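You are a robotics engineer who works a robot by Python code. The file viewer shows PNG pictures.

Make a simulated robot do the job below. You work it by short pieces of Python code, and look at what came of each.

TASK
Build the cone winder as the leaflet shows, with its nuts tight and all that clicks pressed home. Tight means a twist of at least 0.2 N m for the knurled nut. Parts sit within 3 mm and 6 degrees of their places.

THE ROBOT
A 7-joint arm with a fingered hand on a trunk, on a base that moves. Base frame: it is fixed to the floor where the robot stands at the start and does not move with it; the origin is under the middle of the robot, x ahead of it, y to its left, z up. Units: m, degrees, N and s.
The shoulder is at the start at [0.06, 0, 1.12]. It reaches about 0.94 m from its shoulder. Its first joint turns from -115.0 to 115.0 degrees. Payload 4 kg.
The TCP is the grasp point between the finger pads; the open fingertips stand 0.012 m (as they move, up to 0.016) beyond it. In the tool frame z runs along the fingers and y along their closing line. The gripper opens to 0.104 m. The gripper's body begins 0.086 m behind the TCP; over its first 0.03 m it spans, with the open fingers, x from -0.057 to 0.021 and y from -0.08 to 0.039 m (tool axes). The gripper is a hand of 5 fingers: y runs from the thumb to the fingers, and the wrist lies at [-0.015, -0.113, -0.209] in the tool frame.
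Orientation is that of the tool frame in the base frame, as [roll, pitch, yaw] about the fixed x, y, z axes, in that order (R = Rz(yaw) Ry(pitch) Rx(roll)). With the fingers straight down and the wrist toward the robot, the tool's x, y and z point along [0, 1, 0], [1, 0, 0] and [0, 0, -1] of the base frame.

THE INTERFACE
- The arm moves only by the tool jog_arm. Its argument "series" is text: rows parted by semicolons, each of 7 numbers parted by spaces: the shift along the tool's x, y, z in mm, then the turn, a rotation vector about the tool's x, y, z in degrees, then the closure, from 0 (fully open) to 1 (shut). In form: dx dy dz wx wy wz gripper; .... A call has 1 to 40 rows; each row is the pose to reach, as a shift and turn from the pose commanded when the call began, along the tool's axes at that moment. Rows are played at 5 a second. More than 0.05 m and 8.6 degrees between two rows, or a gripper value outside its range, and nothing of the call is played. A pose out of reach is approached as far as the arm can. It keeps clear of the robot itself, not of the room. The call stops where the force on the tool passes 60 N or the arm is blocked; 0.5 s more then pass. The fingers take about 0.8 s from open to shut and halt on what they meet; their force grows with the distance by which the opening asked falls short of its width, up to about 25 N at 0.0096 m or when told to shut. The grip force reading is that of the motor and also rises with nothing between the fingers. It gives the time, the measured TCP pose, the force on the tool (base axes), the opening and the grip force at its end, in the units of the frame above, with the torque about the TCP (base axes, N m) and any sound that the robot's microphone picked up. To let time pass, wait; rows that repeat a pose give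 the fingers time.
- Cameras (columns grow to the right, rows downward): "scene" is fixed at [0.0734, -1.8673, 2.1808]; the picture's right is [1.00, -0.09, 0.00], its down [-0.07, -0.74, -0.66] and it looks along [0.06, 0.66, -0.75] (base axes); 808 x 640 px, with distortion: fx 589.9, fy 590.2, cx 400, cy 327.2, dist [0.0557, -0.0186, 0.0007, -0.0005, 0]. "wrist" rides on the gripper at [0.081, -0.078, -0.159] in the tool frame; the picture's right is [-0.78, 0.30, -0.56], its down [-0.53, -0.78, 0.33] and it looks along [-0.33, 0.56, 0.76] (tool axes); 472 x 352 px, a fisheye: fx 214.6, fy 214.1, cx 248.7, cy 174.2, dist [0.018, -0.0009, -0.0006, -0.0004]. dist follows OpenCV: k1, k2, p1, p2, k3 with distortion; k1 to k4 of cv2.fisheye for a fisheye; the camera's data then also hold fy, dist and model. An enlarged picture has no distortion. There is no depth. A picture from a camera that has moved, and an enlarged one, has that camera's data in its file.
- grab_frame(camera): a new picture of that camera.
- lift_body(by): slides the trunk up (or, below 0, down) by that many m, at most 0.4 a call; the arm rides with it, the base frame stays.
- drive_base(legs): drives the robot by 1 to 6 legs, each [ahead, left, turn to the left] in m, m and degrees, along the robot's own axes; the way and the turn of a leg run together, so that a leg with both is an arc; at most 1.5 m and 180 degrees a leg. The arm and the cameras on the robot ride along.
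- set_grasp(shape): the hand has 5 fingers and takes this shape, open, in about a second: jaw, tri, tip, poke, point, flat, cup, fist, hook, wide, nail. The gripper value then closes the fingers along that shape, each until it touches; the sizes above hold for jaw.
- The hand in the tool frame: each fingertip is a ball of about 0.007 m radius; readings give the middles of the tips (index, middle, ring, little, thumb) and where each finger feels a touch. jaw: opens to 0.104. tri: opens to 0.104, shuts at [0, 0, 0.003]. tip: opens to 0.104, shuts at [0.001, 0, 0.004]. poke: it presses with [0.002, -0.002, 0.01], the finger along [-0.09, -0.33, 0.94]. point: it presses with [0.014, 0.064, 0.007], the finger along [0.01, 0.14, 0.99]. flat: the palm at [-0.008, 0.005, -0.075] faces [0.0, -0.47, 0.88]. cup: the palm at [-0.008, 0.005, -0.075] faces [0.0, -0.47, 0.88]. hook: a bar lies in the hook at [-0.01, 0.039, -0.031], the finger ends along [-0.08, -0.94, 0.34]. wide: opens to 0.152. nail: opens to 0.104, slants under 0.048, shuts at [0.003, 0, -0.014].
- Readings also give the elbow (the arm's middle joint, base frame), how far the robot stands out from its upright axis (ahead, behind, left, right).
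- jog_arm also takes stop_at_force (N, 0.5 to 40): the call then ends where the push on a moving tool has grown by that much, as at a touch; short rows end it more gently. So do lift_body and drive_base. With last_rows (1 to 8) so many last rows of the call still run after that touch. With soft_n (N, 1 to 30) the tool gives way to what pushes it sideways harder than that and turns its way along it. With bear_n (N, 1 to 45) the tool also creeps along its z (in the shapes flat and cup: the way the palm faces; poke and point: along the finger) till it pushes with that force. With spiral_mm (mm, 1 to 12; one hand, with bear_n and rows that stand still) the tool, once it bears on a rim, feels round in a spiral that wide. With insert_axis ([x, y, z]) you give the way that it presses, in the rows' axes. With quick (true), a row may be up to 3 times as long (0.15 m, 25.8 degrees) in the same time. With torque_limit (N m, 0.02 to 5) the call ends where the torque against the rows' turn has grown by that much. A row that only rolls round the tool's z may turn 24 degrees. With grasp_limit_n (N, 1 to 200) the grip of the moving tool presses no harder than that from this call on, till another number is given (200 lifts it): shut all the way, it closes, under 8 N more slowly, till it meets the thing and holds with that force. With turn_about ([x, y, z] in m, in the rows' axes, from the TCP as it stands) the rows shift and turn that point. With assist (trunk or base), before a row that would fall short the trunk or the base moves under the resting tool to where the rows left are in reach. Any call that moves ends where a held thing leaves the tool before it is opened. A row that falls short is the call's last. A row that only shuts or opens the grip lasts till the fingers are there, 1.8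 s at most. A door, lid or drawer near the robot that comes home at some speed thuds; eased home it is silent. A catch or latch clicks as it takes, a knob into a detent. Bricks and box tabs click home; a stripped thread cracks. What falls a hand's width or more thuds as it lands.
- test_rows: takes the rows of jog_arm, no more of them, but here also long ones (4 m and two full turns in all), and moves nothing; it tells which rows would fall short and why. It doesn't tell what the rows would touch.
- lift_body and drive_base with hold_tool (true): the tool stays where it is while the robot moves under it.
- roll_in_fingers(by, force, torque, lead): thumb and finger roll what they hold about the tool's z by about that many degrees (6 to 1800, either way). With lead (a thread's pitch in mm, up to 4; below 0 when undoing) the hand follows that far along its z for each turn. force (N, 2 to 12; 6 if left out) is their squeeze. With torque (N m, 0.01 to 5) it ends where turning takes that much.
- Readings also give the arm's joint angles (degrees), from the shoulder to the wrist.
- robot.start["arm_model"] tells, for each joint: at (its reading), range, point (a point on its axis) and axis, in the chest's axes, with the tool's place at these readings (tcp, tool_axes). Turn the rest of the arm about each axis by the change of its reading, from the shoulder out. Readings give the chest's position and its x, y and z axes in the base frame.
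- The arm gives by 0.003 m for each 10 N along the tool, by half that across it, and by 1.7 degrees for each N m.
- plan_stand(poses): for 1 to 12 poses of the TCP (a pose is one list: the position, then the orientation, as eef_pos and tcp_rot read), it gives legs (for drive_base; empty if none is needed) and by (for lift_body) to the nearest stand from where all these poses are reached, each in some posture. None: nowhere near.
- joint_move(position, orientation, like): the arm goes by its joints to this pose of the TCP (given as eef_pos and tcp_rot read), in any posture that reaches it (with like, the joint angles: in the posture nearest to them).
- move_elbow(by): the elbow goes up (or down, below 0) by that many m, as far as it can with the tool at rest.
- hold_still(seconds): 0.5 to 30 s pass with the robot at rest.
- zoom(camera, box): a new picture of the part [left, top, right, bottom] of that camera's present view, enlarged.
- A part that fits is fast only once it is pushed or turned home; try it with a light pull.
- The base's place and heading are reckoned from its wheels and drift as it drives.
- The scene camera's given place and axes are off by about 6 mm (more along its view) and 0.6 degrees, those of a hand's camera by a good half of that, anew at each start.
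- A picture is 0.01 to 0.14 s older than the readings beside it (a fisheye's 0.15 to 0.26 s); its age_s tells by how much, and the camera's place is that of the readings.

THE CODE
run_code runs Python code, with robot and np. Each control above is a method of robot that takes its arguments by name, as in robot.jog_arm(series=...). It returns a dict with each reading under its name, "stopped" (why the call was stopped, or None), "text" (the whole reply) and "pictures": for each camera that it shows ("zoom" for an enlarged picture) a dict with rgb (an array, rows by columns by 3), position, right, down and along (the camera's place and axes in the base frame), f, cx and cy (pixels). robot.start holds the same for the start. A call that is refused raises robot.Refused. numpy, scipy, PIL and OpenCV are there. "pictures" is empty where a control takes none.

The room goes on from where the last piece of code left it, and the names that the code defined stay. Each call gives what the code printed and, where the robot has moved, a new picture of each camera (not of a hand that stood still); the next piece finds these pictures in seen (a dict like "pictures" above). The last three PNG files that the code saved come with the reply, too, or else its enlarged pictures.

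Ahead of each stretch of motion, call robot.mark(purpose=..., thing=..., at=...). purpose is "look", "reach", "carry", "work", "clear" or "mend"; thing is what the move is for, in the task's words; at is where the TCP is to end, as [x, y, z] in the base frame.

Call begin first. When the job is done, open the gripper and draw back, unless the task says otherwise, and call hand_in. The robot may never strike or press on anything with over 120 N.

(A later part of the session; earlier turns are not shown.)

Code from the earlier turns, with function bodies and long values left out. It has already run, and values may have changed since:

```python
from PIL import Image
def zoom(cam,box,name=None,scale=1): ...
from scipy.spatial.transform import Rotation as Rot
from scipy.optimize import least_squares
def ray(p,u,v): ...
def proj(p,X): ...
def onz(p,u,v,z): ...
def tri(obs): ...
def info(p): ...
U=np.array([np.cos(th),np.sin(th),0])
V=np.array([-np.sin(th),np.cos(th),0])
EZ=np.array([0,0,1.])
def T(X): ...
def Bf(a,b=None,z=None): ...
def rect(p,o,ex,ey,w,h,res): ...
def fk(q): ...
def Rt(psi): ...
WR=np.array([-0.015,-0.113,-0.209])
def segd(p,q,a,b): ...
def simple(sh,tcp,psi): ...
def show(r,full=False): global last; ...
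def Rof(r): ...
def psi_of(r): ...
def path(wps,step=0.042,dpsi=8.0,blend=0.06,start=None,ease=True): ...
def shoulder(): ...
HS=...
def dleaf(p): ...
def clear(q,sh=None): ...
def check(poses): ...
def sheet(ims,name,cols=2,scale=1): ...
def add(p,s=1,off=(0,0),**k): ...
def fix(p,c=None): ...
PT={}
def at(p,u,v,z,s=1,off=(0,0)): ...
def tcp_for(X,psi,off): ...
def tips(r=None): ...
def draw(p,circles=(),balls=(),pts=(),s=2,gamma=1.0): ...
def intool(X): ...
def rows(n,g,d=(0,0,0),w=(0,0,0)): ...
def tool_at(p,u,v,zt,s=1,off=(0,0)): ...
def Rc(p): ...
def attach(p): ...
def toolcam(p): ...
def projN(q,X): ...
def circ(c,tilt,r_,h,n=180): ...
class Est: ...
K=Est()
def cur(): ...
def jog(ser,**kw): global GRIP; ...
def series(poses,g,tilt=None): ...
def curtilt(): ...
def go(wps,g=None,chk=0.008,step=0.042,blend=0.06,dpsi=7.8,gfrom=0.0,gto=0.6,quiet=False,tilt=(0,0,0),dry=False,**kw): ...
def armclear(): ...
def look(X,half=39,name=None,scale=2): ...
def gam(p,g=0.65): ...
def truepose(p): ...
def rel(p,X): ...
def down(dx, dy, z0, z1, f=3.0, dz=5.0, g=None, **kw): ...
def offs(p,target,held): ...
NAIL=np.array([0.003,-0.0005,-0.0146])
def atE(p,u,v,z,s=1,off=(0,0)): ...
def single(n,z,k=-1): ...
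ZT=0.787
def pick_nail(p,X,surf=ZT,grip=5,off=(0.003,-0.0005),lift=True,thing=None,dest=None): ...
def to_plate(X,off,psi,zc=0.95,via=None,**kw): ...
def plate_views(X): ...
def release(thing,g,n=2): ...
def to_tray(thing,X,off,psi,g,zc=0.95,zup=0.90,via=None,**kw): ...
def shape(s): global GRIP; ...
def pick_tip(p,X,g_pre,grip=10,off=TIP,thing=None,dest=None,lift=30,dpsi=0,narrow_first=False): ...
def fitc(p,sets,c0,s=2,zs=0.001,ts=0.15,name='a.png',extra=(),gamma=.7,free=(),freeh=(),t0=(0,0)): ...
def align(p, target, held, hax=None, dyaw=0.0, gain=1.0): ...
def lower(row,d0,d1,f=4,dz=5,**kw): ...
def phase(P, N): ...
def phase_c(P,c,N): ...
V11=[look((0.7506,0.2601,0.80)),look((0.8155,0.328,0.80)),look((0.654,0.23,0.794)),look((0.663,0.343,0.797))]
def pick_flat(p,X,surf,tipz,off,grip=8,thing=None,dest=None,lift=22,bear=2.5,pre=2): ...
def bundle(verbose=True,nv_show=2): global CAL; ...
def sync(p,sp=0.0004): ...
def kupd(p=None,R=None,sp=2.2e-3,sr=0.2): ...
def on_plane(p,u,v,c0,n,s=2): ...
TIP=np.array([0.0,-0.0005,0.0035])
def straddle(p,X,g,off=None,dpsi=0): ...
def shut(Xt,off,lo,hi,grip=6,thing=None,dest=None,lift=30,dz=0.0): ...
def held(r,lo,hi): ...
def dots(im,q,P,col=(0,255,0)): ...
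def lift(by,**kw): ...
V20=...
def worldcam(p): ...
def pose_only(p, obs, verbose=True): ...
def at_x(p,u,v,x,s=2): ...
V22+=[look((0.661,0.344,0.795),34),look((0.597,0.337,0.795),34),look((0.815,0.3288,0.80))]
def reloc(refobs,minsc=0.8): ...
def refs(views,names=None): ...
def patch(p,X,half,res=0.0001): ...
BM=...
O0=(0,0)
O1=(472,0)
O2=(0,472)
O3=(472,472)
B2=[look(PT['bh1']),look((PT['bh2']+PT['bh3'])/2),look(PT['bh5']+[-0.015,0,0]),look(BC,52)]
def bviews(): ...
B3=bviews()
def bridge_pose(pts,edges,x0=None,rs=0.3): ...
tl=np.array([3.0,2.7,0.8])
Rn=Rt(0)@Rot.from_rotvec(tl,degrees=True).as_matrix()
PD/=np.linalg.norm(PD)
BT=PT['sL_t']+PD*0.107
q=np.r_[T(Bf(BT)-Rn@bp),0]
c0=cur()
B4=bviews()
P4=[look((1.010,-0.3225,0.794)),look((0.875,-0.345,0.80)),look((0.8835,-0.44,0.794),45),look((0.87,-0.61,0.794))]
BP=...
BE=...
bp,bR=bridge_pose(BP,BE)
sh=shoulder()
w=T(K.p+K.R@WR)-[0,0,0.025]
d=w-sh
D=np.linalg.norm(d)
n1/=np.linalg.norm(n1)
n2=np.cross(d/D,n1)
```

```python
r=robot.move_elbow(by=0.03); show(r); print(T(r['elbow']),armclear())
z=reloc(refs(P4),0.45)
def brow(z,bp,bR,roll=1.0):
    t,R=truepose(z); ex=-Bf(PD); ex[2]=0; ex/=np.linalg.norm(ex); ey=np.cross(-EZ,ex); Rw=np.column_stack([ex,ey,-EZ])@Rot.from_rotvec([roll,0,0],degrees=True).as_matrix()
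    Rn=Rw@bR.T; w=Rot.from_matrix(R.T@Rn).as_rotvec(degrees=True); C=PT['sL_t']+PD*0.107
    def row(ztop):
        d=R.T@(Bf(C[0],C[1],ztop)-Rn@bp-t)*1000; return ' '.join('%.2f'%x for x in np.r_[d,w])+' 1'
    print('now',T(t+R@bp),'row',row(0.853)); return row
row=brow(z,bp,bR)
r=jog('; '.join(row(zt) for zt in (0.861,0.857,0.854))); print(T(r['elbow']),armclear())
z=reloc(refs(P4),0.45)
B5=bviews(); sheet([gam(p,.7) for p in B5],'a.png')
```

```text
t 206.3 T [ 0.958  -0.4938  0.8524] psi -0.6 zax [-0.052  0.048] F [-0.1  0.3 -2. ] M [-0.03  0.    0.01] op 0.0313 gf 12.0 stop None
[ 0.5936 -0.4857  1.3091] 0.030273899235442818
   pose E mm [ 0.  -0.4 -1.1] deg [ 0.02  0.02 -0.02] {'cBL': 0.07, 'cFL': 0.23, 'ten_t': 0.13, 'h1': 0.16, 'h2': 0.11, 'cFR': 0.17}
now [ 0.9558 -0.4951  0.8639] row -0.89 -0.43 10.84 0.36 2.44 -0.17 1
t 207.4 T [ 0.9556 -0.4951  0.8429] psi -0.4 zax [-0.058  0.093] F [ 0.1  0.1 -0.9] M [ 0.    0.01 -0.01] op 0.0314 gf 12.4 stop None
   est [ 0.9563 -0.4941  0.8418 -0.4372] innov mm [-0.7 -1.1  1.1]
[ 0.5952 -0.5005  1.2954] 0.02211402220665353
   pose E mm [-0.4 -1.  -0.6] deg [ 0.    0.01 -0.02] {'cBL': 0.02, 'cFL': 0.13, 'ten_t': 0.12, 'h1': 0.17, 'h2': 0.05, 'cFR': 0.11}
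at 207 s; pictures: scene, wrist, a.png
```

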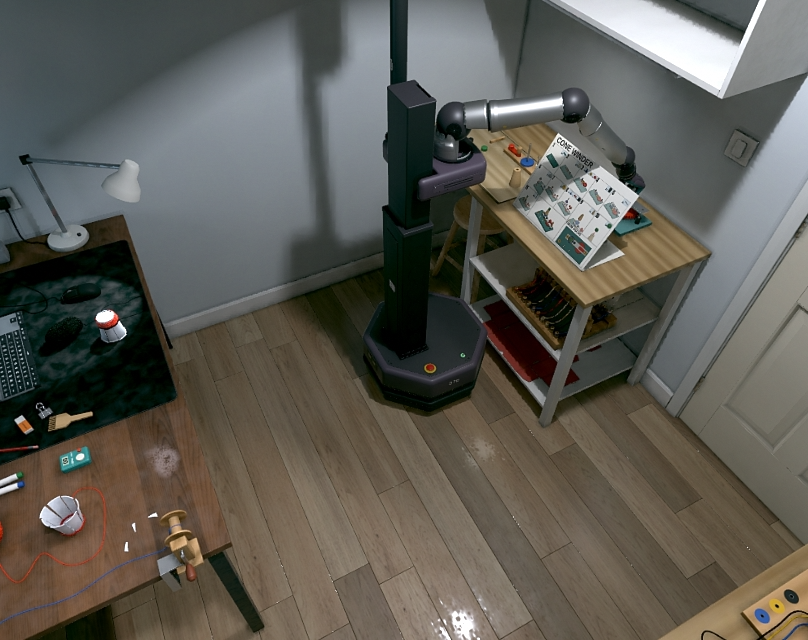

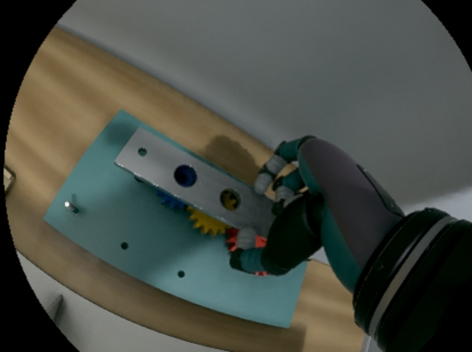

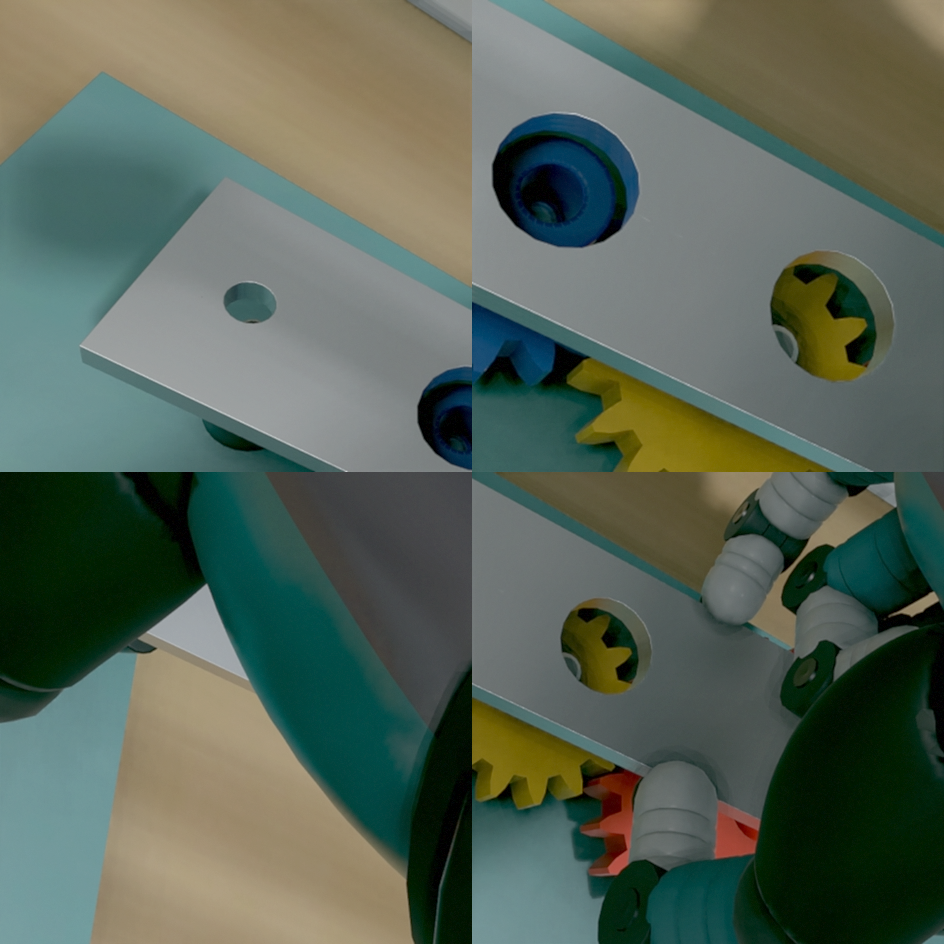

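```python
BP=[(B5[0],'bh1',250,302,1,O0),(B5[0],'bc4',225,178,1,O0),(B5[0],'bc3',81,348,1,O0),(B5[1],'bh2',566,180,1,O1),(B5[1],'bh3',832,316,1,O1)]
BE=[(B5[2],-0.0188,146,631,1,O2),(B5[2],-0.0188,247,679,1,O2),(B5[3],0.0188,790,649,1,O3),(B5[3],-0.0188,755,817,1,O3),(B5[3],-0.0188,472,685,1,O3),(B5[1],0.0188,488,0,1,O1),(B5[1],0.0188,944,249,1,O1)]
bp,bR=bridge_pose(BP,BE)
def bshow():
    for n,m in (('bh1','sL_t'),('bh2','blue_t'),('bh4','red_t'),('bh5','sR_t')): X=T(K.p+K.R@(bp+bR@np.r_[BM[n],0])); print(n,X,(X-PT[m])*1000)
    print('bridge axes',T((K.R@bR)[:,0]),T((K.R@bR)[:,1]))
bshow()
for n,(u,v,u2,v2) in {'small':(224,302,277,302),'big':(492,180,639,180)}.items():
    p=B5[0] if n=='small' else B5[1]; o=0 if n=='small' else 472
    print(n,np.linalg.norm(on_plane(p,u-o,v,bp,bR[:,2],1)-on_plane(p,u2-o,v2,bp,bR[:,2],1)))
```

```text
bridge in tool mm [ -1.41  -1.36 -11.77] deg [-1.31 -5.76 -2.28] res [0.33 0.08 0.11 0.09 0.24] [-0.08  0.01 -0.24 -0.08  0.11 -0.1   0.26]
bh1 [ 0.9527 -0.3894  0.8542] [-2.2989 -0.4398 15.7623]
bh2 [ 0.954  -0.4294  0.8544] [-0.9523 -0.1765 21.1102]
bh4 [ 0.9575 -0.5373  0.8551] [ 2.5417 -0.0508 21.7217]
bh5 [ 0.9594 -0.5993  0.8554] [ 4.615  -0.2068 16.9666]
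bridge axes [-0.0321  0.9995 -0.0059] [ 0.9989  0.0319 -0.0344]
small 0.0076879819672643
big 0.019656754445671044
at 207 s; pictures: none, as the robot has not moved
```

```python
def brow(z,bp,bR):
    t,R=truepose(z); ex=(R@bR)[:,0]; tx=-Bf(PD); a=np.arctan2(tx[1],tx[0])-np.arctan2(ex[1],ex[0])
    Rn=Rot.from_rotvec(EZ*a).as_matrix()@R; w=Rot.from_matrix(R.T@Rn).as_rotvec(degrees=True); C=PT['sL_t']+PD*0.107; c0=T(t+R@bp)
    def row(ztop,f=1):
        Rf=Rot.from_rotvec(EZ*a*f).as_matrix()@R; X=c0+(C-c0)*f
        d=R.T@(Bf(X[0],X[1],ztop)-Rf@bp-t)*1000; return ' '.join('%.2f'%x for x in np.r_[d,w*f])+' 1'
    print('now',c0,'yaw',np.degrees(a),'row',row(0.853)); return row
row=brow(z,bp,bR)
r=jog('; '.join(row(zt,f) for zt,f in ((0.8545,.15),(0.854,.45),(0.8535,.8),(0.853,1),(0.853,1)))); print(T(r['elbow']),armclear())
z=reloc(refs(P4),0.45)
B6=bviews(); sheet([gam(p,.7) for p in B6],'a.png')
```

```text
now [ 0.9561 -0.4964  0.8548] yaw -1.885209959162709 row 0.18 -1.03 1.91 -0.17 0.11 1.87 1
t 208.6 T [ 0.9545 -0.4941  0.8424] psi -2.3 zax [-0.052  0.095] F [-0.3  0.1 -1.2] M [ 0.04  0.01 -0.01] op 0.0313 gf 12.4 stop None
   est [ 0.9557 -0.4935  0.8414 -2.2816] innov mm [-1.2 -0.6  1.1]
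[ 0.5972 -0.4967  1.2961] 0.021473613031494476
   pose E mm [-1.1 -0.4 -1.1] deg [-0.04  0.01  0.17] {'cBL': 0.19, 'cFL': 0.16, 'ten_t': 0.17, 'h1': 0.24, 'h2': 0.15, 'cFR': 0.15}
at 209 s; pictures: scene, wrist, a.png
```

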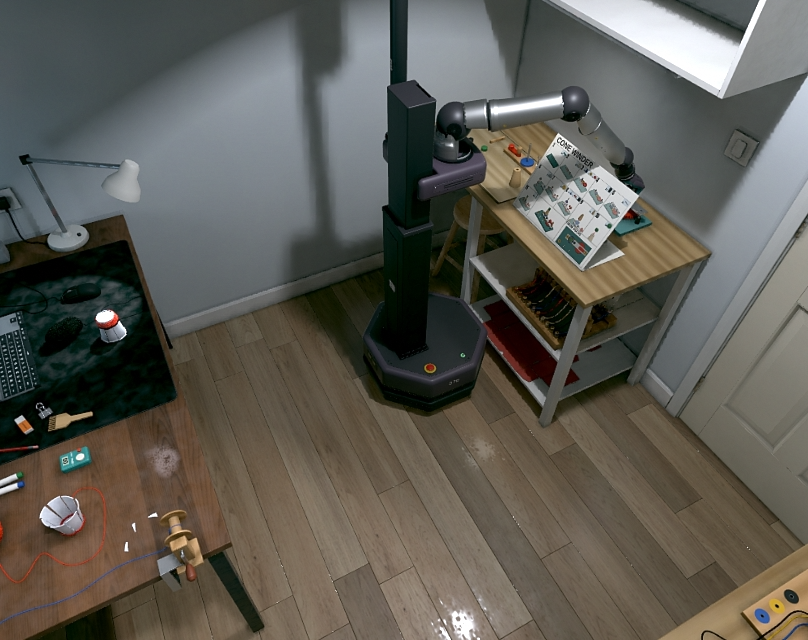

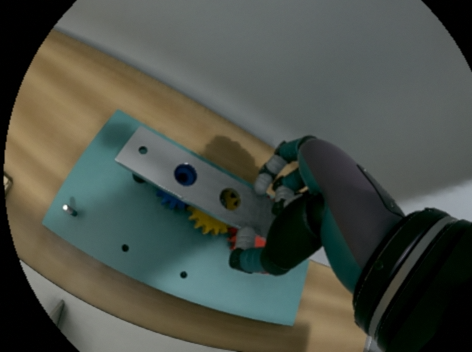

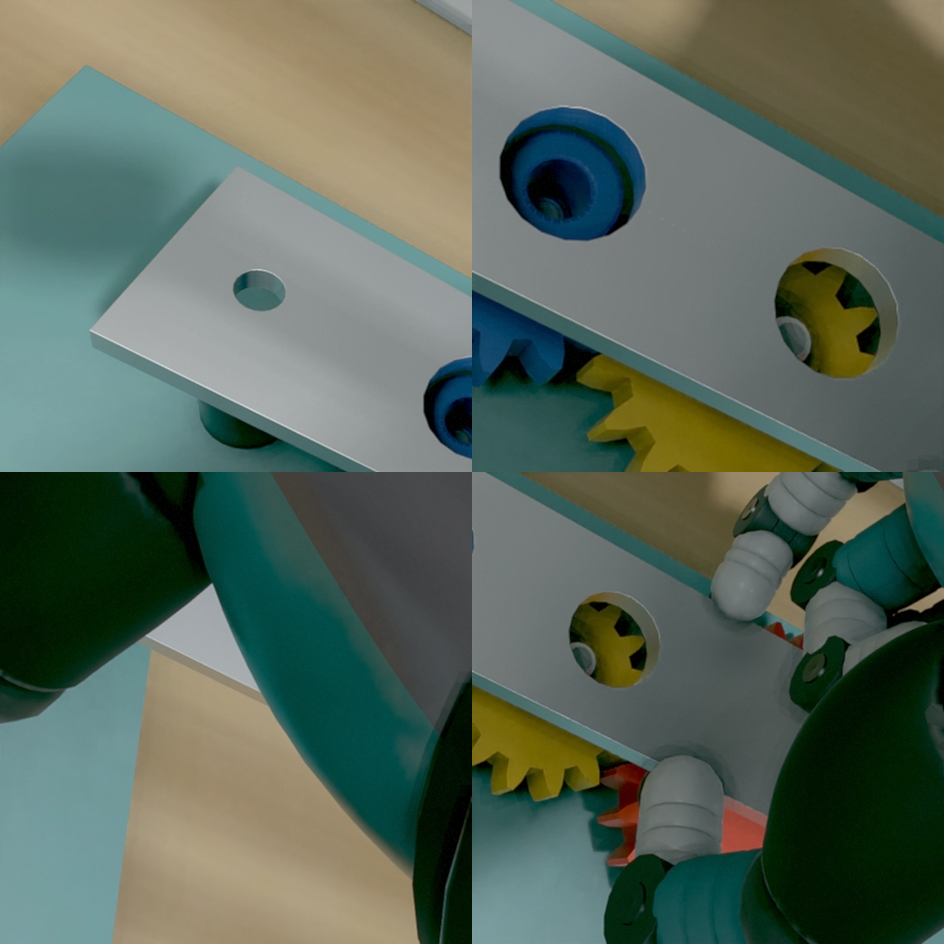

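```python
BP=[(B6[0],'bh1',259,290,1,O0),(B6[0],'bc4',236,167,1,O0),(B6[0],'bc3',90,332,1,O0),(B6[1],'bh2',573,173,1,O1),(B6[1],'bh3',837,313,1,O1)]
BE=[(B6[2],-0.0188,147,636,1,O2),(B6[2],-0.0188,261,692,1,O2),(B6[3],0.0188,800,647,1,O3),(B6[3],-0.0188,765,815,1,O3),(B6[3],-0.0188,472,674,1,O3),(B6[1],0.0188,510,0,1,O1),(B6[1],0.0188,944,243,1,O1)]
bp,bR=bridge_pose(BP,BE); bshow()
```

```text
bridge in tool mm [ -1.02  -1.69 -12.17] deg [-1.72 -6.06 -1.31] res [0.26 0.14 0.05 0.02 0.18] [-0.03 -0.01 -0.05 -0.14  0.28 -0.12  0.04]
bh1 [ 0.9561 -0.3895  0.8507] [ 1.1088 -0.5415 12.2478]
bh2 [ 0.9555 -0.4295  0.8511] [ 0.5789 -0.2925 17.816 ]
bh4 [ 0.9539 -0.5375  0.8524] [-0.9935 -0.2054 19.0221]
bh5 [ 0.953  -0.5995  0.8531] [-1.8287 -0.3835 14.6084]
bridge axes [ 0.0148  0.9998 -0.0114] [ 0.9996 -0.0151 -0.0237]
at 209 s; pictures: none, as the robot has not moved
```

```python
row=brow(z,bp,bR)
r=jog('; '.join(row(zt,f) for zt,f in ((0.852,.4),(0.8515,.75),(0.851,.75),(0.849,.75),(0.846,.75),(0.843,.75),(0.840,.75),(0.838,.75))),stop_at_force=3); print(T(r['elbow']),armclear(),tips(),r.get('touch'))
z=reloc(refs(P4),0.45)
B7=bviews(); sheet([gam(p,.7) for p in B7],'a.png')
```

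```text
now [ 0.9545 -0.4965  0.8519] yaw 0.8030428117525334 row 0.65 0.28 -1.07 0.07 -0.04 -0.80 1
t 210.6 T [ 0.9568 -0.4947  0.8265] psi -1.7 zax [-0.054  0.094] F [ 0.1 -1.1 -1.1] M [0.01 0.01 0.03] op 0.0313 gf 12.0 stop None
   est [ 0.956  -0.494   0.8259 -1.515 ] innov mm [ 0.9 -0.7  0.6]
[ 0.5972 -0.4972  1.2834] 0.010270272474658684 (array([ 0.0031,  0.0231, -0.0133]), array([ 0.0009, -0.0247, -0.0141]), array([ 0.002 , -0.0008, -0.0137])) [[0.0003, 0.0176, -0.0088], None, None, None, [-0.0007, -0.0203, -0.0077]]
   pose E mm [-0.2  1.2 -0.3] deg [-0.    0.04  0.01] {'cBL': 0.14, 'cFL': 0.2, 'ten_t': 0.11, 'h1': 0.11, 'h2': 0.1, 'cFR': 0.07}
at 211 s; pictures: scene, wrist, a.png
```

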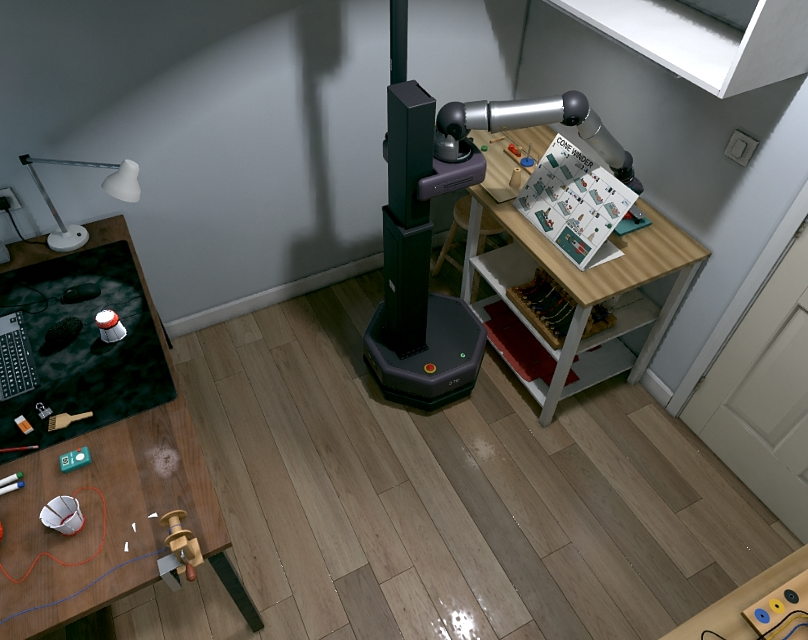

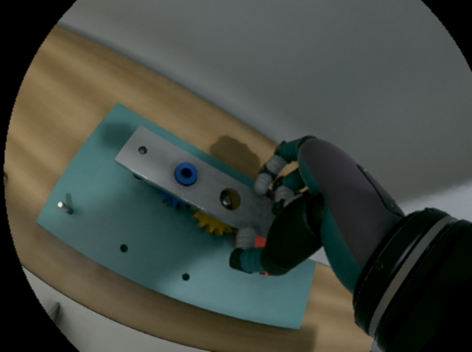

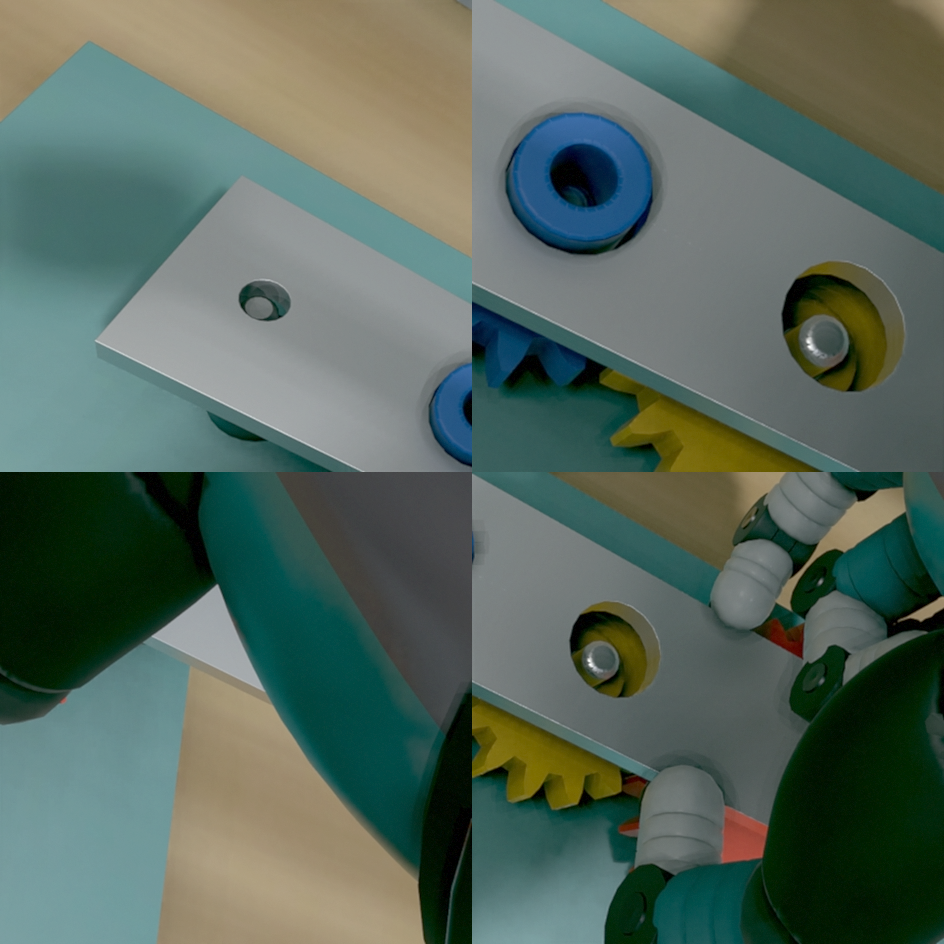

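```python
BP=[(B7[0],'bh1',265,300,1,O0),(B7[0],'bc4',242,176,1,O0),(B7[0],'bc3',96,342,1,O0),(B7[1],'bh3',843,326,1,O1)]
BE=[(B7[2],-0.0188,150,637,1,O2),(B7[2],-0.0188,264,692,1,O2),(B7[3],0.0188,800,657,1,O3),(B7[3],-0.0188,765,826,1,O3),(B7[3],-0.0188,472,684,1,O3),(B7[1],0.0188,497,0,1,O1),(B7[1],0.0188,944,253,1,O1)]
bp,bR=bridge_pose(BP,BE); bshow()
X5=T(K.p+K.R@(bp+bR@np.r_[BM['bh5'],0]))
if X5[2]<0.8425 and np.hypot(*(X5-PT['sR_t'])[:2])<0.0013:
    release('bridge plate',0.56)
    B8=bviews(); sheet([gam(p,.7) for p in B8],'a.png')
```

```text
bridge in tool mm [ -1.18  -1.71 -11.94] deg [-2.01 -5.21 -1.61] res [0.2  0.16 0.01 0.14] [ 0.04 -0.12 -0.03 -0.04  0.21 -0.2   0.06]
bh1 [ 0.956  -0.3892  0.8391] [ 1.0136 -0.2644  0.6352]
bh2 [ 0.9558 -0.4292  0.8389] [ 0.8693 -0.0217  5.6367]
bh4 [ 0.9553 -0.5372  0.8387] [0.3379 0.0483 5.3128]
bh5 [ 0.9549 -0.5992  0.8385] [ 0.1004 -0.1396  0.0208]
bridge axes [0.0052 1.     0.0027] [ 0.9998 -0.0051 -0.0179]
t 212.0 T [ 0.9563 -0.4926  0.8256] psi -1.8 zax [-0.054  0.094] F [-0.4  0.5 -0.6] M [ 0.01 -0.   -0.01] op 0.0476 gf 0.0 stop None
   est [ 0.9566 -0.4939  0.8269 -1.8079] innov mm [-0.3  1.4 -1.3]
at 212 s; pictures: scene, wrist, a.png
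```

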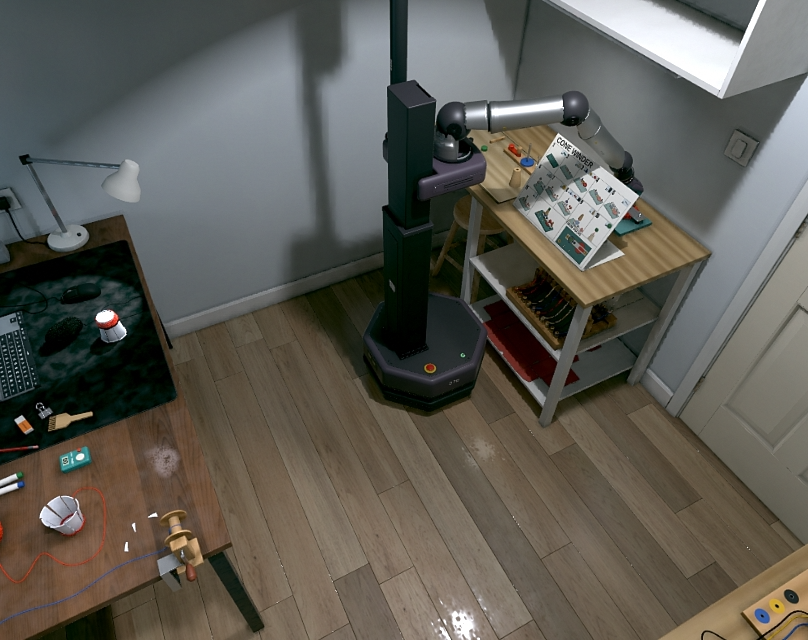

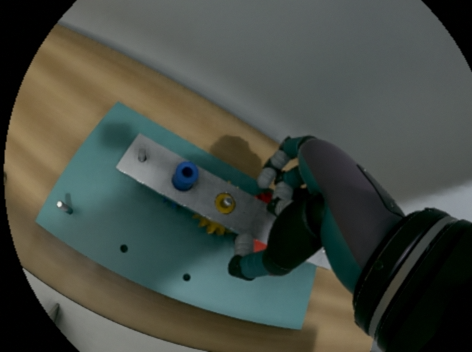

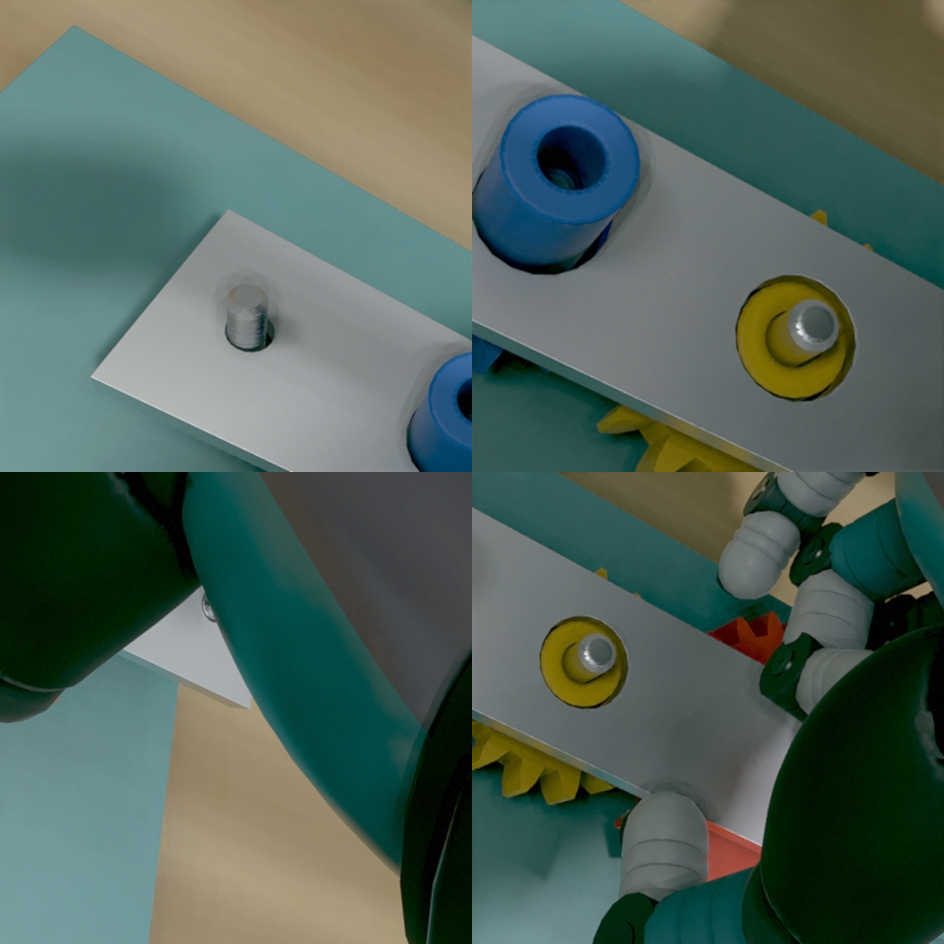

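```python
z=reloc(refs(P4),0.45)
BP=[(B8[0],'bc4',228,210,1,O0),(B8[0],'bc3',91,377,1,O0),(B8[1],'bh3',797,339,1,O1),(B8[2],'bc2',249,707,1,O2)]
BE=[(B8[1],0.0188,472,36,1,O1),(B8[1],0.0188,944,291,1,O1),(B8[1],-0.0188,472,320,1,O1)]
bp,bR=bridge_pose(BP,BE,x0=np.array([0,0,0.003,0,-.09,0])); bshow()
def bearing(p,pts,off):
    w=worldcam(p); o=T(w['position']); ds=[T(ray(w,u-off[0],v-off[1])[1]) for u,v in pts]; return o[:2],[np.degrees(np.arctan2(d[1],d[0])) for d in ds]
L=[bearing(V22[7],[(414,474),(393,563)],O2),bearing(V20[2],[(730,198),(940,9)],O1),bearing(V22[6],[(700,3),(675,110)],O1)]
for l in L: print(l)
A=[];b=[]
for o,an in L[:2]:
    a=np.radians(np.mean(an)); n=np.array([-np.sin(a),np.cos(a)]); A.append(n); b.append(n@o)
print('room corner',np.linalg.solve(A,b))
print('table edge',[atE(V22[5],u,v,0.781) for u,v in [(0,309),(240,187),(470,73)]],atE(V22[7],433,550,0.781,off=O2))
add(V22[5],disc2=(308,276)); add(V22[6],off=O1,disc1=(533,231))
print(single('disc2',0.795),single('disc1',0.795),single('disc1',0.795,0),PT['disc2'])
fitc(V22[5],[(0.015,0,[(228,270),(245,243),(290,234),(340,247),(375,275),(381,295),(365,315),(320,322),(270,310),(240,292)]),(0.015,0.008,[(384,305),(365,330),(320,336),(280,326)]),(0.0035,0,[(290,275),(305,265),(326,279),(312,288)])],rel(V22[5],single('disc2',0.795)),s=1,zs=0.0003,ts=0.003,free=(0,1,2),freeh=(1,),name=None);
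```

```text
pose E mm [-0.6 -0.8 -1.6] deg [ 0.01 -0.02 -0.01] {'cBL': 0.09, 'cFL': 0.08, 'ten_t': 0.12, 'h1': 0.2, 'h2': 0.06, 'cFR': 0.17}
bridge in tool mm [-3.   -1.51 -0.11] deg [-3.19 -5.13 -2.1 ] res [0.09 0.06 0.2  0.07] [ 0.01 -0.07 -0.02]
bh1 [ 0.9549 -0.3896  0.8248] [ -0.0988  -0.6589 -13.6469]
bh2 [ 0.955  -0.4296  0.8246] [ 0.055  -0.4164 -8.7151]
bh4 [ 0.9552 -0.5376  0.8241] [ 0.3285 -0.3469 -9.2271]
bh5 [ 0.9554 -0.5996  0.8238] [  0.553   -0.5351 -14.6271]
bridge axes [-0.0023  1.      0.0045] [1.     0.0023 0.0004]
(array([0.5757, 0.2294]), [np.float64(19.278366044622853), np.float64(19.15478665208697)])
(array([0.7288, 0.2548]), [np.float64(21.16091460268736), np.float64(22.80818603753807)])
(array([0.576 , 0.2298]), [np.float64(19.377170248511682), np.float64(18.525149131124273)])
room corner [1.236  0.4595]
table edge [array([0.6207, 0.3812, 0.781 ]), array([0.6828, 0.3822, 0.781 ]), array([0.783 , 0.3828, 0.781 ])] [1.0779 0.385  0.781 ]
[0.6612 0.3444 0.795 ] [0.5945 0.3366 0.795 ] [0.5957 0.3368 0.795 ] [0.661  0.344  0.7948]
centre mm [199.62  -1.3   29.7 ] axis [ 0.001 -0.     1.   ] rms px 1.56 r,h [(14.95, 0.0), (14.39, 8.71), (3.65, 0.0)]
at 212 s; pictures: 471_zoom.png, 472_zoom.png, 473_zoom.png
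```

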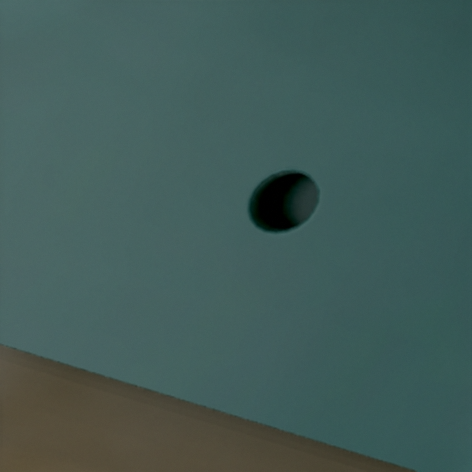

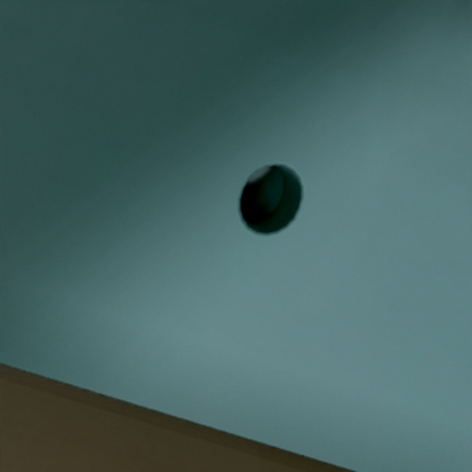

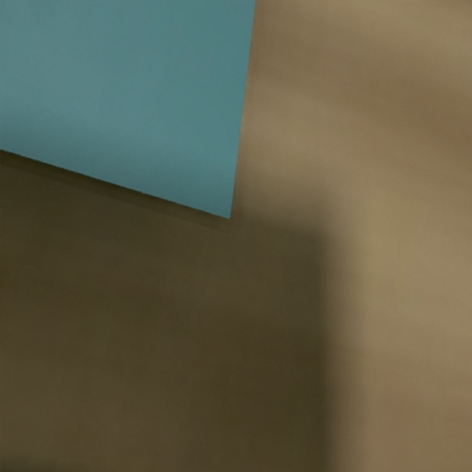

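```python
print('tray left edge',[atE(V22[5],u,v,0.7875) for u,v in [(0,391),(200,272),(470,121)]])
w=worldcam(V11[4]); im=rect(w,Bf(0.64,0.385,0.7875),-V,-U,0.09,0.09,0.0001); Image.fromarray(im).save('a.png')
im=rect(w,Bf(0.64,0.385,0.7945),-V,-U,0.09,0.09,0.0001); Image.fromarray(im).save('b.png')
```

```text
tray left edge [array([0.6029, 0.362 , 0.7875]), array([0.65  , 0.3633, 0.7875]), array([0.755 , 0.3636, 0.7875])]
at 212 s; pictures: a.png, b.png
```

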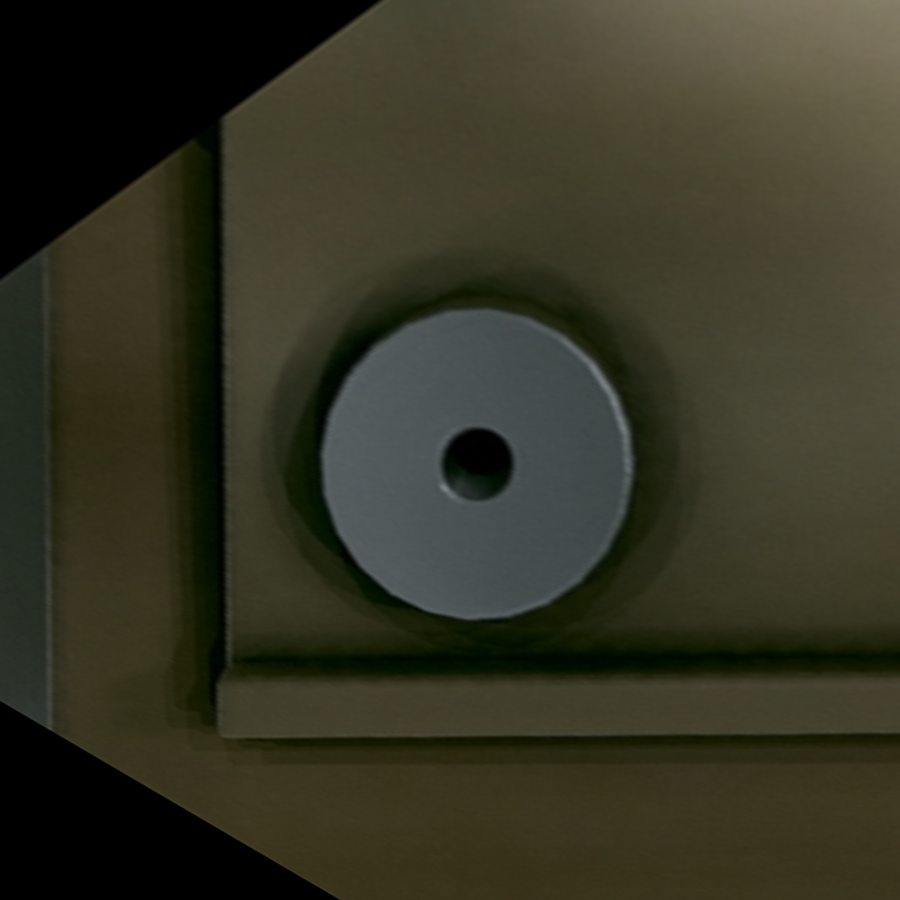

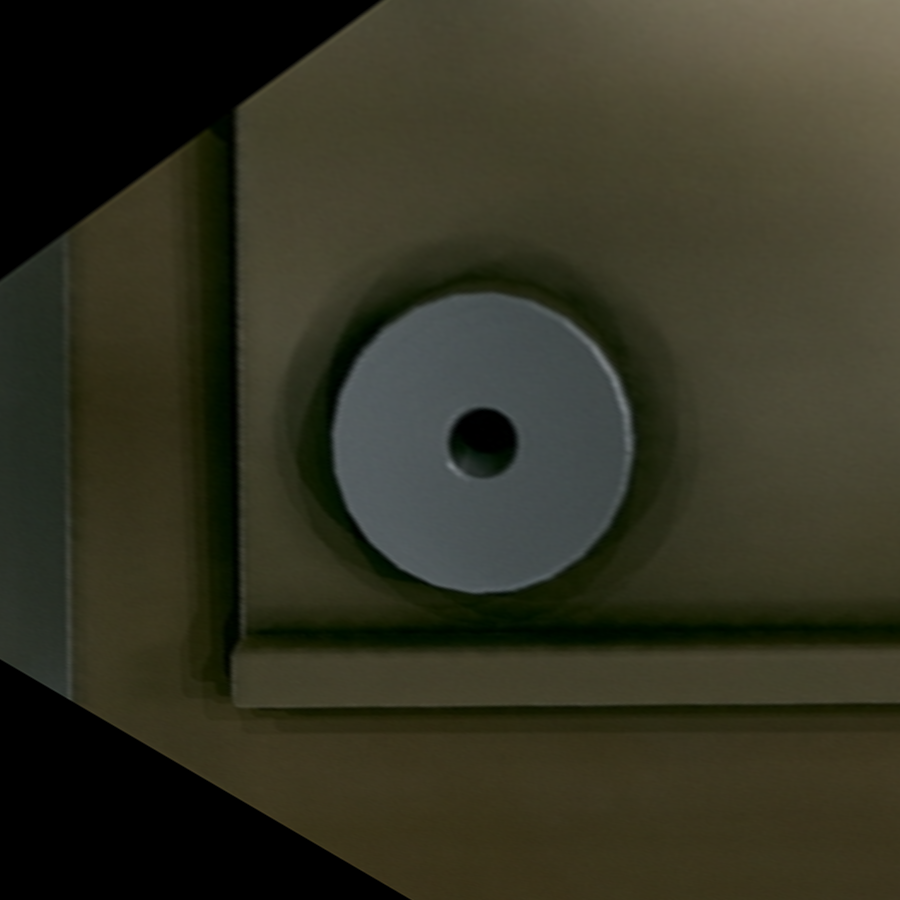

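```python
import inspect
print(cur())
print(K)
```

```text
[ 0.9568 -0.4937  0.8244 -1.8165]
<Est object at 0x7fe4a8752e40>
at 212 s; pictures: none, as the robot has not moved
```

```python
s=robot.grab_frame(camera='scene')['pictures']['scene']; Image.fromarray(s['rgb']).save('a.png')
w=robot.grab_frame(camera='wrist')['pictures']['wrist']; Image.fromarray(w['rgb']).resize((944,704),Image.LANCZOS).save('b.png')
print(last['text'])
print(HS)
print({k:np.round(v,4).tolist() for k,v in PT.items()})
```

```text
clock: 212.0
eef_pos: [1.0703, -0.1078, 0.8256]
tcp_rot: [-176.7, -5.3, 109.4]
contact_force: [-0.5, 0.3, -0.6]
mean force: [-0.09, -0.23, -0.35]
torque: [0.01, 0.0, -0.01]
opening: 0.0476
gripper_force: 0.0
shape: nail
fingertips: [[0.001, 0.0302, -0.014], [-0.0094, -0.004, -0.0467], [-0.0247, -0.0072, -0.0555], [-0.0372, -0.0077, -0.0632], [0.0007, -0.0305, -0.014]]
joint angles: [31.7, 80.3, 21.8, 58.1, -3.3, 14.5, -26.6]
elbow: [0.7407, -0.2435, 1.2803]
joints allow a turn about the tool's z of: [100.0, -50.0]
trunk travel left (down, up): [-0.804, 0.186]
robot x, y, heading: [0.3419, -0.2046, 21.3]
stands out: [0.782, 0.276, 0.276, 0.276]
chest position: [0.3463, -0.2024, 1.2226]
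chest axes: [[0.9311, 0.3648, -0.0021], [-0.3648, 0.9311, 0.0003], [0.0021, 0.0005, 1.0]]
[((0, 0, -0.005), 0.02), ((-0.03, 0.03, -0.03), 0.028), ((-0.017, 0.02, -0.07), 0.045), ((0, -0.04, -0.06), 0.025), ((-0.017, -0.03, -0.11), 0.045), ((-0.015, -0.071, -0.153), 0.045), ((-0.015, -0.113, -0.209), 0.042), ((0.081, -0.078, -0.159), 0.028)]
{'blue_t': [0.9549, -0.4292, 0.8333], 'cBL': [1.0095, -0.3213, 0.7943], 'cFL': [0.8596, -0.3211, 0.7943], 'cFR': [0.8598, -0.6211, 0.7944], 'conetop': [0.6962, -0.187, 0.8572], 'h1': [0.8828, -0.409, 0.7943], 'h2': [0.8829, -0.4712, 0.7944], 'nut1': [0.7503, -0.2354, 0.8011], 'red_t': [0.9549, -0.5373, 0.8333], 'sleeve1': [0.6421, -0.1933, 0.8113], 'spindle': [0.8114, -0.1004, 0.889], 'yel_t': [0.955, -0.4712, 0.8333], 'bc1': [0.666, 0.027, 0.7937], 'bc2': [0.6286, 0.0282, 0.7935], 'bh5': [0.6478, 0.0426, 0.7935], 'redtop': [0.7089, -0.0521, 0.8287], 'sp1': [0.6048, -0.0773, 0.7949], 'cBR': [1.0098, -0.6213, 0.7943], 'sL_t': [0.955, -0.389, 0.8384], 'sR_t': [0.9548, -0.5991, 0.8385], 'ten_t': [0.8867, -0.3489, 0.8244], 'black': [0.7021, 0.1621, 0.7998], 'nut3': [0.8147, 0.3286, 0.8012], 'sleeve2': [0.8458, 0.2432, 0.8113], 'sp3': [0.8005, 0.1953, 0.7949], 'yellow': [0.7507, 0.2603, 0.8084], 'bh1': [0.6542, 0.2524, 0.7936], 'bh2': [0.6527, 0.2126, 0.7936], 'bh3': [0.6514, 0.1706, 0.7936], 'bh4': [0.6495, 0.1046, 0.7935], 'bc3': [0.636, 0.268, 0.7934], 'bc4': [0.6737, 0.2667, 0.7936], 'disc2': [0.661, 0.344, 0.7948], 'eye1': [0.8115, -0.1649, 0.864], 'eye2': [0.8125, -0.2152, 0.8636], 'nut2': [0.5957, 0.2054, 0.8011]}
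at 212 s; pictures: a.png, b.png
```

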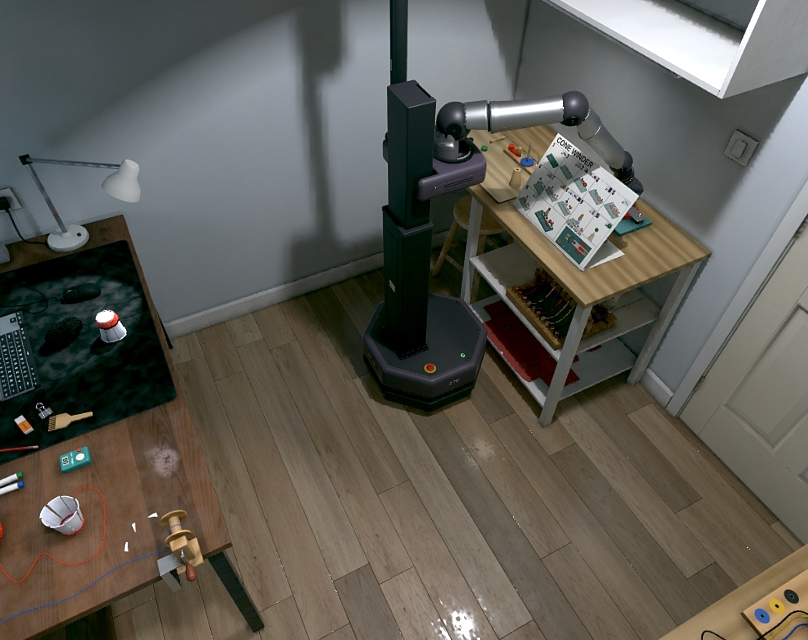

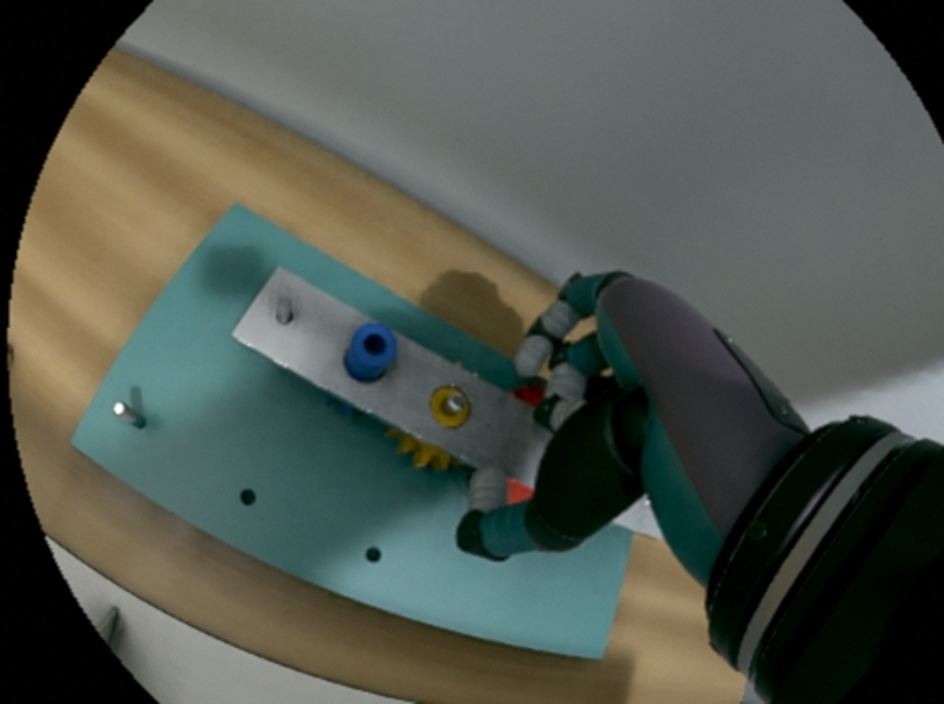

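```python
print(NAIL,TIP,ZT)
q=cur()
for psi in (25,30,35,45):
    for dz in (0,-0.06):
        sh=shoulder()+[0,0,dz]
        qq=tcp_for((0.661,0.344,ZT),psi,(0.003,-0.0005,-0.0073))
        print(psi,dz,np.round(qq,3),np.round(clear(qq,sh),3),simple(sh,qq[:3],psi))
for psi in (55,62,70):
    for dz in (0,-0.06):
        sh=shoulder()+[0,0,dz]
        qq=tcp_for((0.5955,0.3367,ZT),psi,(0.003,-0.0005,-0.0073))
        print(psi,dz,np.round(qq,3),np.round(clear(qq,sh),3),simple(sh,qq[:3],psi))
for psi in (-20,-40,-60,-70,-85,-90):
    for dz in (0,-0.06):
        sh=shoulder()+[0,0,dz]
        qq=tcp_for((0.887,-0.349,0.802),psi,(0.003,-0.0005,-0.0145))
        print(psi,dz,np.round(qq,3),np.round(clear(qq,sh),3),simple(sh,qq[:3],psi))
```

```text
[ 0.003  -0.0005 -0.0146] [ 0.     -0.0005  0.0035] 0.787
25 0 [ 0.663  0.341  0.78  25.   ] [ 0.395  0.347 -0.025  0.348  0.009] (np.float64(0.6904799492241319), np.float64(0.41153503486456144), array([0.4445, 0.0003, 1.1597]))
25 -0.06 [ 0.663  0.341  0.78  25.   ] [ 0.401  0.347 -0.025  0.34   0.026] (np.float64(0.6725394991229584), np.float64(0.41574599461205763), array([0.4468, 0.0054, 1.1694]))
30 0 [ 0.663  0.342  0.78  30.   ] [ 0.397  0.346 -0.016  0.337  0.013] (np.float64(0.685883140331618), np.float64(0.41096495141156675), array([0.4495, 0.0001, 1.1713]))
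30 -0.06 [ 0.663  0.342  0.78  30.   ] [ 0.4    0.346 -0.016  0.332  0.031] (np.float64(0.6678192119063078), np.float64(0.4135431551386194), array([0.4509, 0.0033, 1.1769]))
35 0 [ 0.663  0.342  0.78  35.   ] [ 0.396  0.346 -0.006  0.328  0.017] (np.float64(0.6821337758528723), np.float64(0.40912617961355585), array([ 0.4544, -0.0009,  1.1794]))
35 -0.06 [ 0.663  0.342  0.78  35.   ] [ 0.398  0.346 -0.006  0.326  0.035] (np.float64(0.663967849944029), np.float64(0.41066197625314127), array([0.4553, 0.001 , 1.1826]))
45 0 [ 0.663  0.342  0.78  45.   ] [ 0.391  0.345 -0.004  0.315  0.022] (np.float64(0.6773388259464128), np.float64(0.40269770287344964), array([ 0.4643, -0.0046,  1.1885]))
45 -0.06 [ 0.663  0.342  0.78  45.   ] [ 0.392  0.345 -0.004  0.314  0.04 ] (np.float64(0.6590407443659799), np.float64(0.40314289319338886), array([ 0.4646, -0.0041,  1.1894]))
55 0 [ 0.598  0.335  0.78  55.   ] [ 0.428  0.411 -0.002  0.307  0.056] (np.float64(0.6432283059349971), np.float64(0.4366928541120735), array([0.4463, 0.0055, 1.2342]))
55 -0.06 [ 0.598  0.335  0.78  55.   ] [ 0.424  0.411 -0.002  0.312  0.075] (np.float64(0.6239306621380346), np.float64(0.43295654326892624), array([ 0.4439, -0.    ,  1.228 ]))
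62 0 [ 0.598  0.336  0.78  62.   ] [ 0.421  0.412 -0.005  0.301  0.055] (np.float64(0.6436239095355076), np.float64(0.4289166662935688), array([0.4537, 0.0022, 1.2338]))
62 -0.06 [ 0.598  0.336  0.78  62.   ] [ 0.417  0.412 -0.005  0.306  0.075] (np.float64(0.6243384935479882), np.float64(0.42531600961596183), array([ 0.4512, -0.0032,  1.2276]))
70 0 [ 0.598  0.336  0.78  70.   ] [ 0.412  0.414 -0.009  0.295  0.053] (np.float64(0.6463639543156838), np.float64(0.4194534722038881), array([ 0.4619, -0.0017,  1.2309]))
70 -0.06 [ 0.598  0.336  0.78  70.   ] [ 0.408  0.414 -0.009  0.3    0.072] (np.float64(0.6271628010641316), np.float64(0.41618970018623963), array([ 0.4595, -0.0066,  1.225 ]))
-20 0 [  0.886  -0.352   0.788 -20.   ] [-0.034  0.136  0.606  0.093  0.179] (np.float64(0.5201154487294887), np.float64(-0.022884690013438302), array([ 0.6427, -0.324 ,  1.3205]))
-20 -0.06 [  0.886  -0.352   0.788 -20.   ] [-0.035  0.136  0.606  0.114  0.202] (np.float64(0.4969938607337895), np.float64(-0.020159793073931707), array([ 0.6233, -0.3235,  1.3118]))
-40 0 [  0.885  -0.352   0.788 -40.   ] [-0.036  0.145  0.596  0.095  0.166] (np.float64(0.5333086255542312), np.float64(-0.03272162616660845), array([ 0.644 , -0.298 ,  1.3148]))
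-40 -0.06 [  0.885  -0.352   0.788 -40.   ] [-0.035  0.145  0.596  0.115  0.188] (np.float64(0.5107846000914115), np.float64(-0.030278148823057474), array([ 0.6257, -0.2989,  1.3058]))
-60 0 [  0.885  -0.351   0.788 -60.   ] [-0.012  0.136  0.6    0.101  0.14 ] (np.float64(0.5589918867632528), np.float64(-0.014305515946566948), array([ 0.6457, -0.2788,  1.3022]))
-60 -0.06 [  0.885  -0.351   0.788 -60.   ] [-0.013  0.136  0.6    0.12   0.161] (np.float64(0.5375451116577484), np.float64(-0.016091979787499214), array([ 0.6298, -0.2805,  1.2927]))
-70 0 [  0.884  -0.35    0.788 -70.   ] [-0.     0.118  0.592  0.106  0.124] (np.float64(0.575157920716345), np.float64(-0.0002746270457571198), array([ 0.647 , -0.2726,  1.2929]))
-70 -0.06 [  0.884  -0.35    0.788 -70.   ] [-0.003  0.118  0.592  0.123  0.145] (np.float64(0.5543369474992167), np.float64(-0.002588870003156038), array([ 0.6327, -0.2744,  1.2834]))
-85 0 [  0.884  -0.35    0.788 -85.   ] [0.017 0.094 0.581 0.116 0.097] (np.float64(0.6017970695617568), np.float64(0.016277115372232795), array([ 0.6495, -0.2677,  1.2752]))
-85 -0.06 [  0.884  -0.35    0.788 -85.   ] [0.013 0.094 0.581 0.131 0.117] (np.float64(0.5819300048400305), np.float64(0.013304355457571311), array([ 0.638 , -0.2693,  1.2659]))
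-90 0 [  0.884  -0.35    0.788 -90.   ] [0.02  0.087 0.58  0.121 0.088] (np.float64(0.6110017061571128), np.float64(0.020253067515945078), array([ 0.6505, -0.2671,  1.2682]))
-90 -0.06 [  0.884  -0.35    0.788 -90.   ] [0.017 0.087 0.58  0.135 0.108] (np.float64(0.5914439132554352), np.float64(0.017149246628512478), array([ 0.6399, -0.2686,  1.2592]))
at 212 s; pictures: none, as the robot has not moved
```

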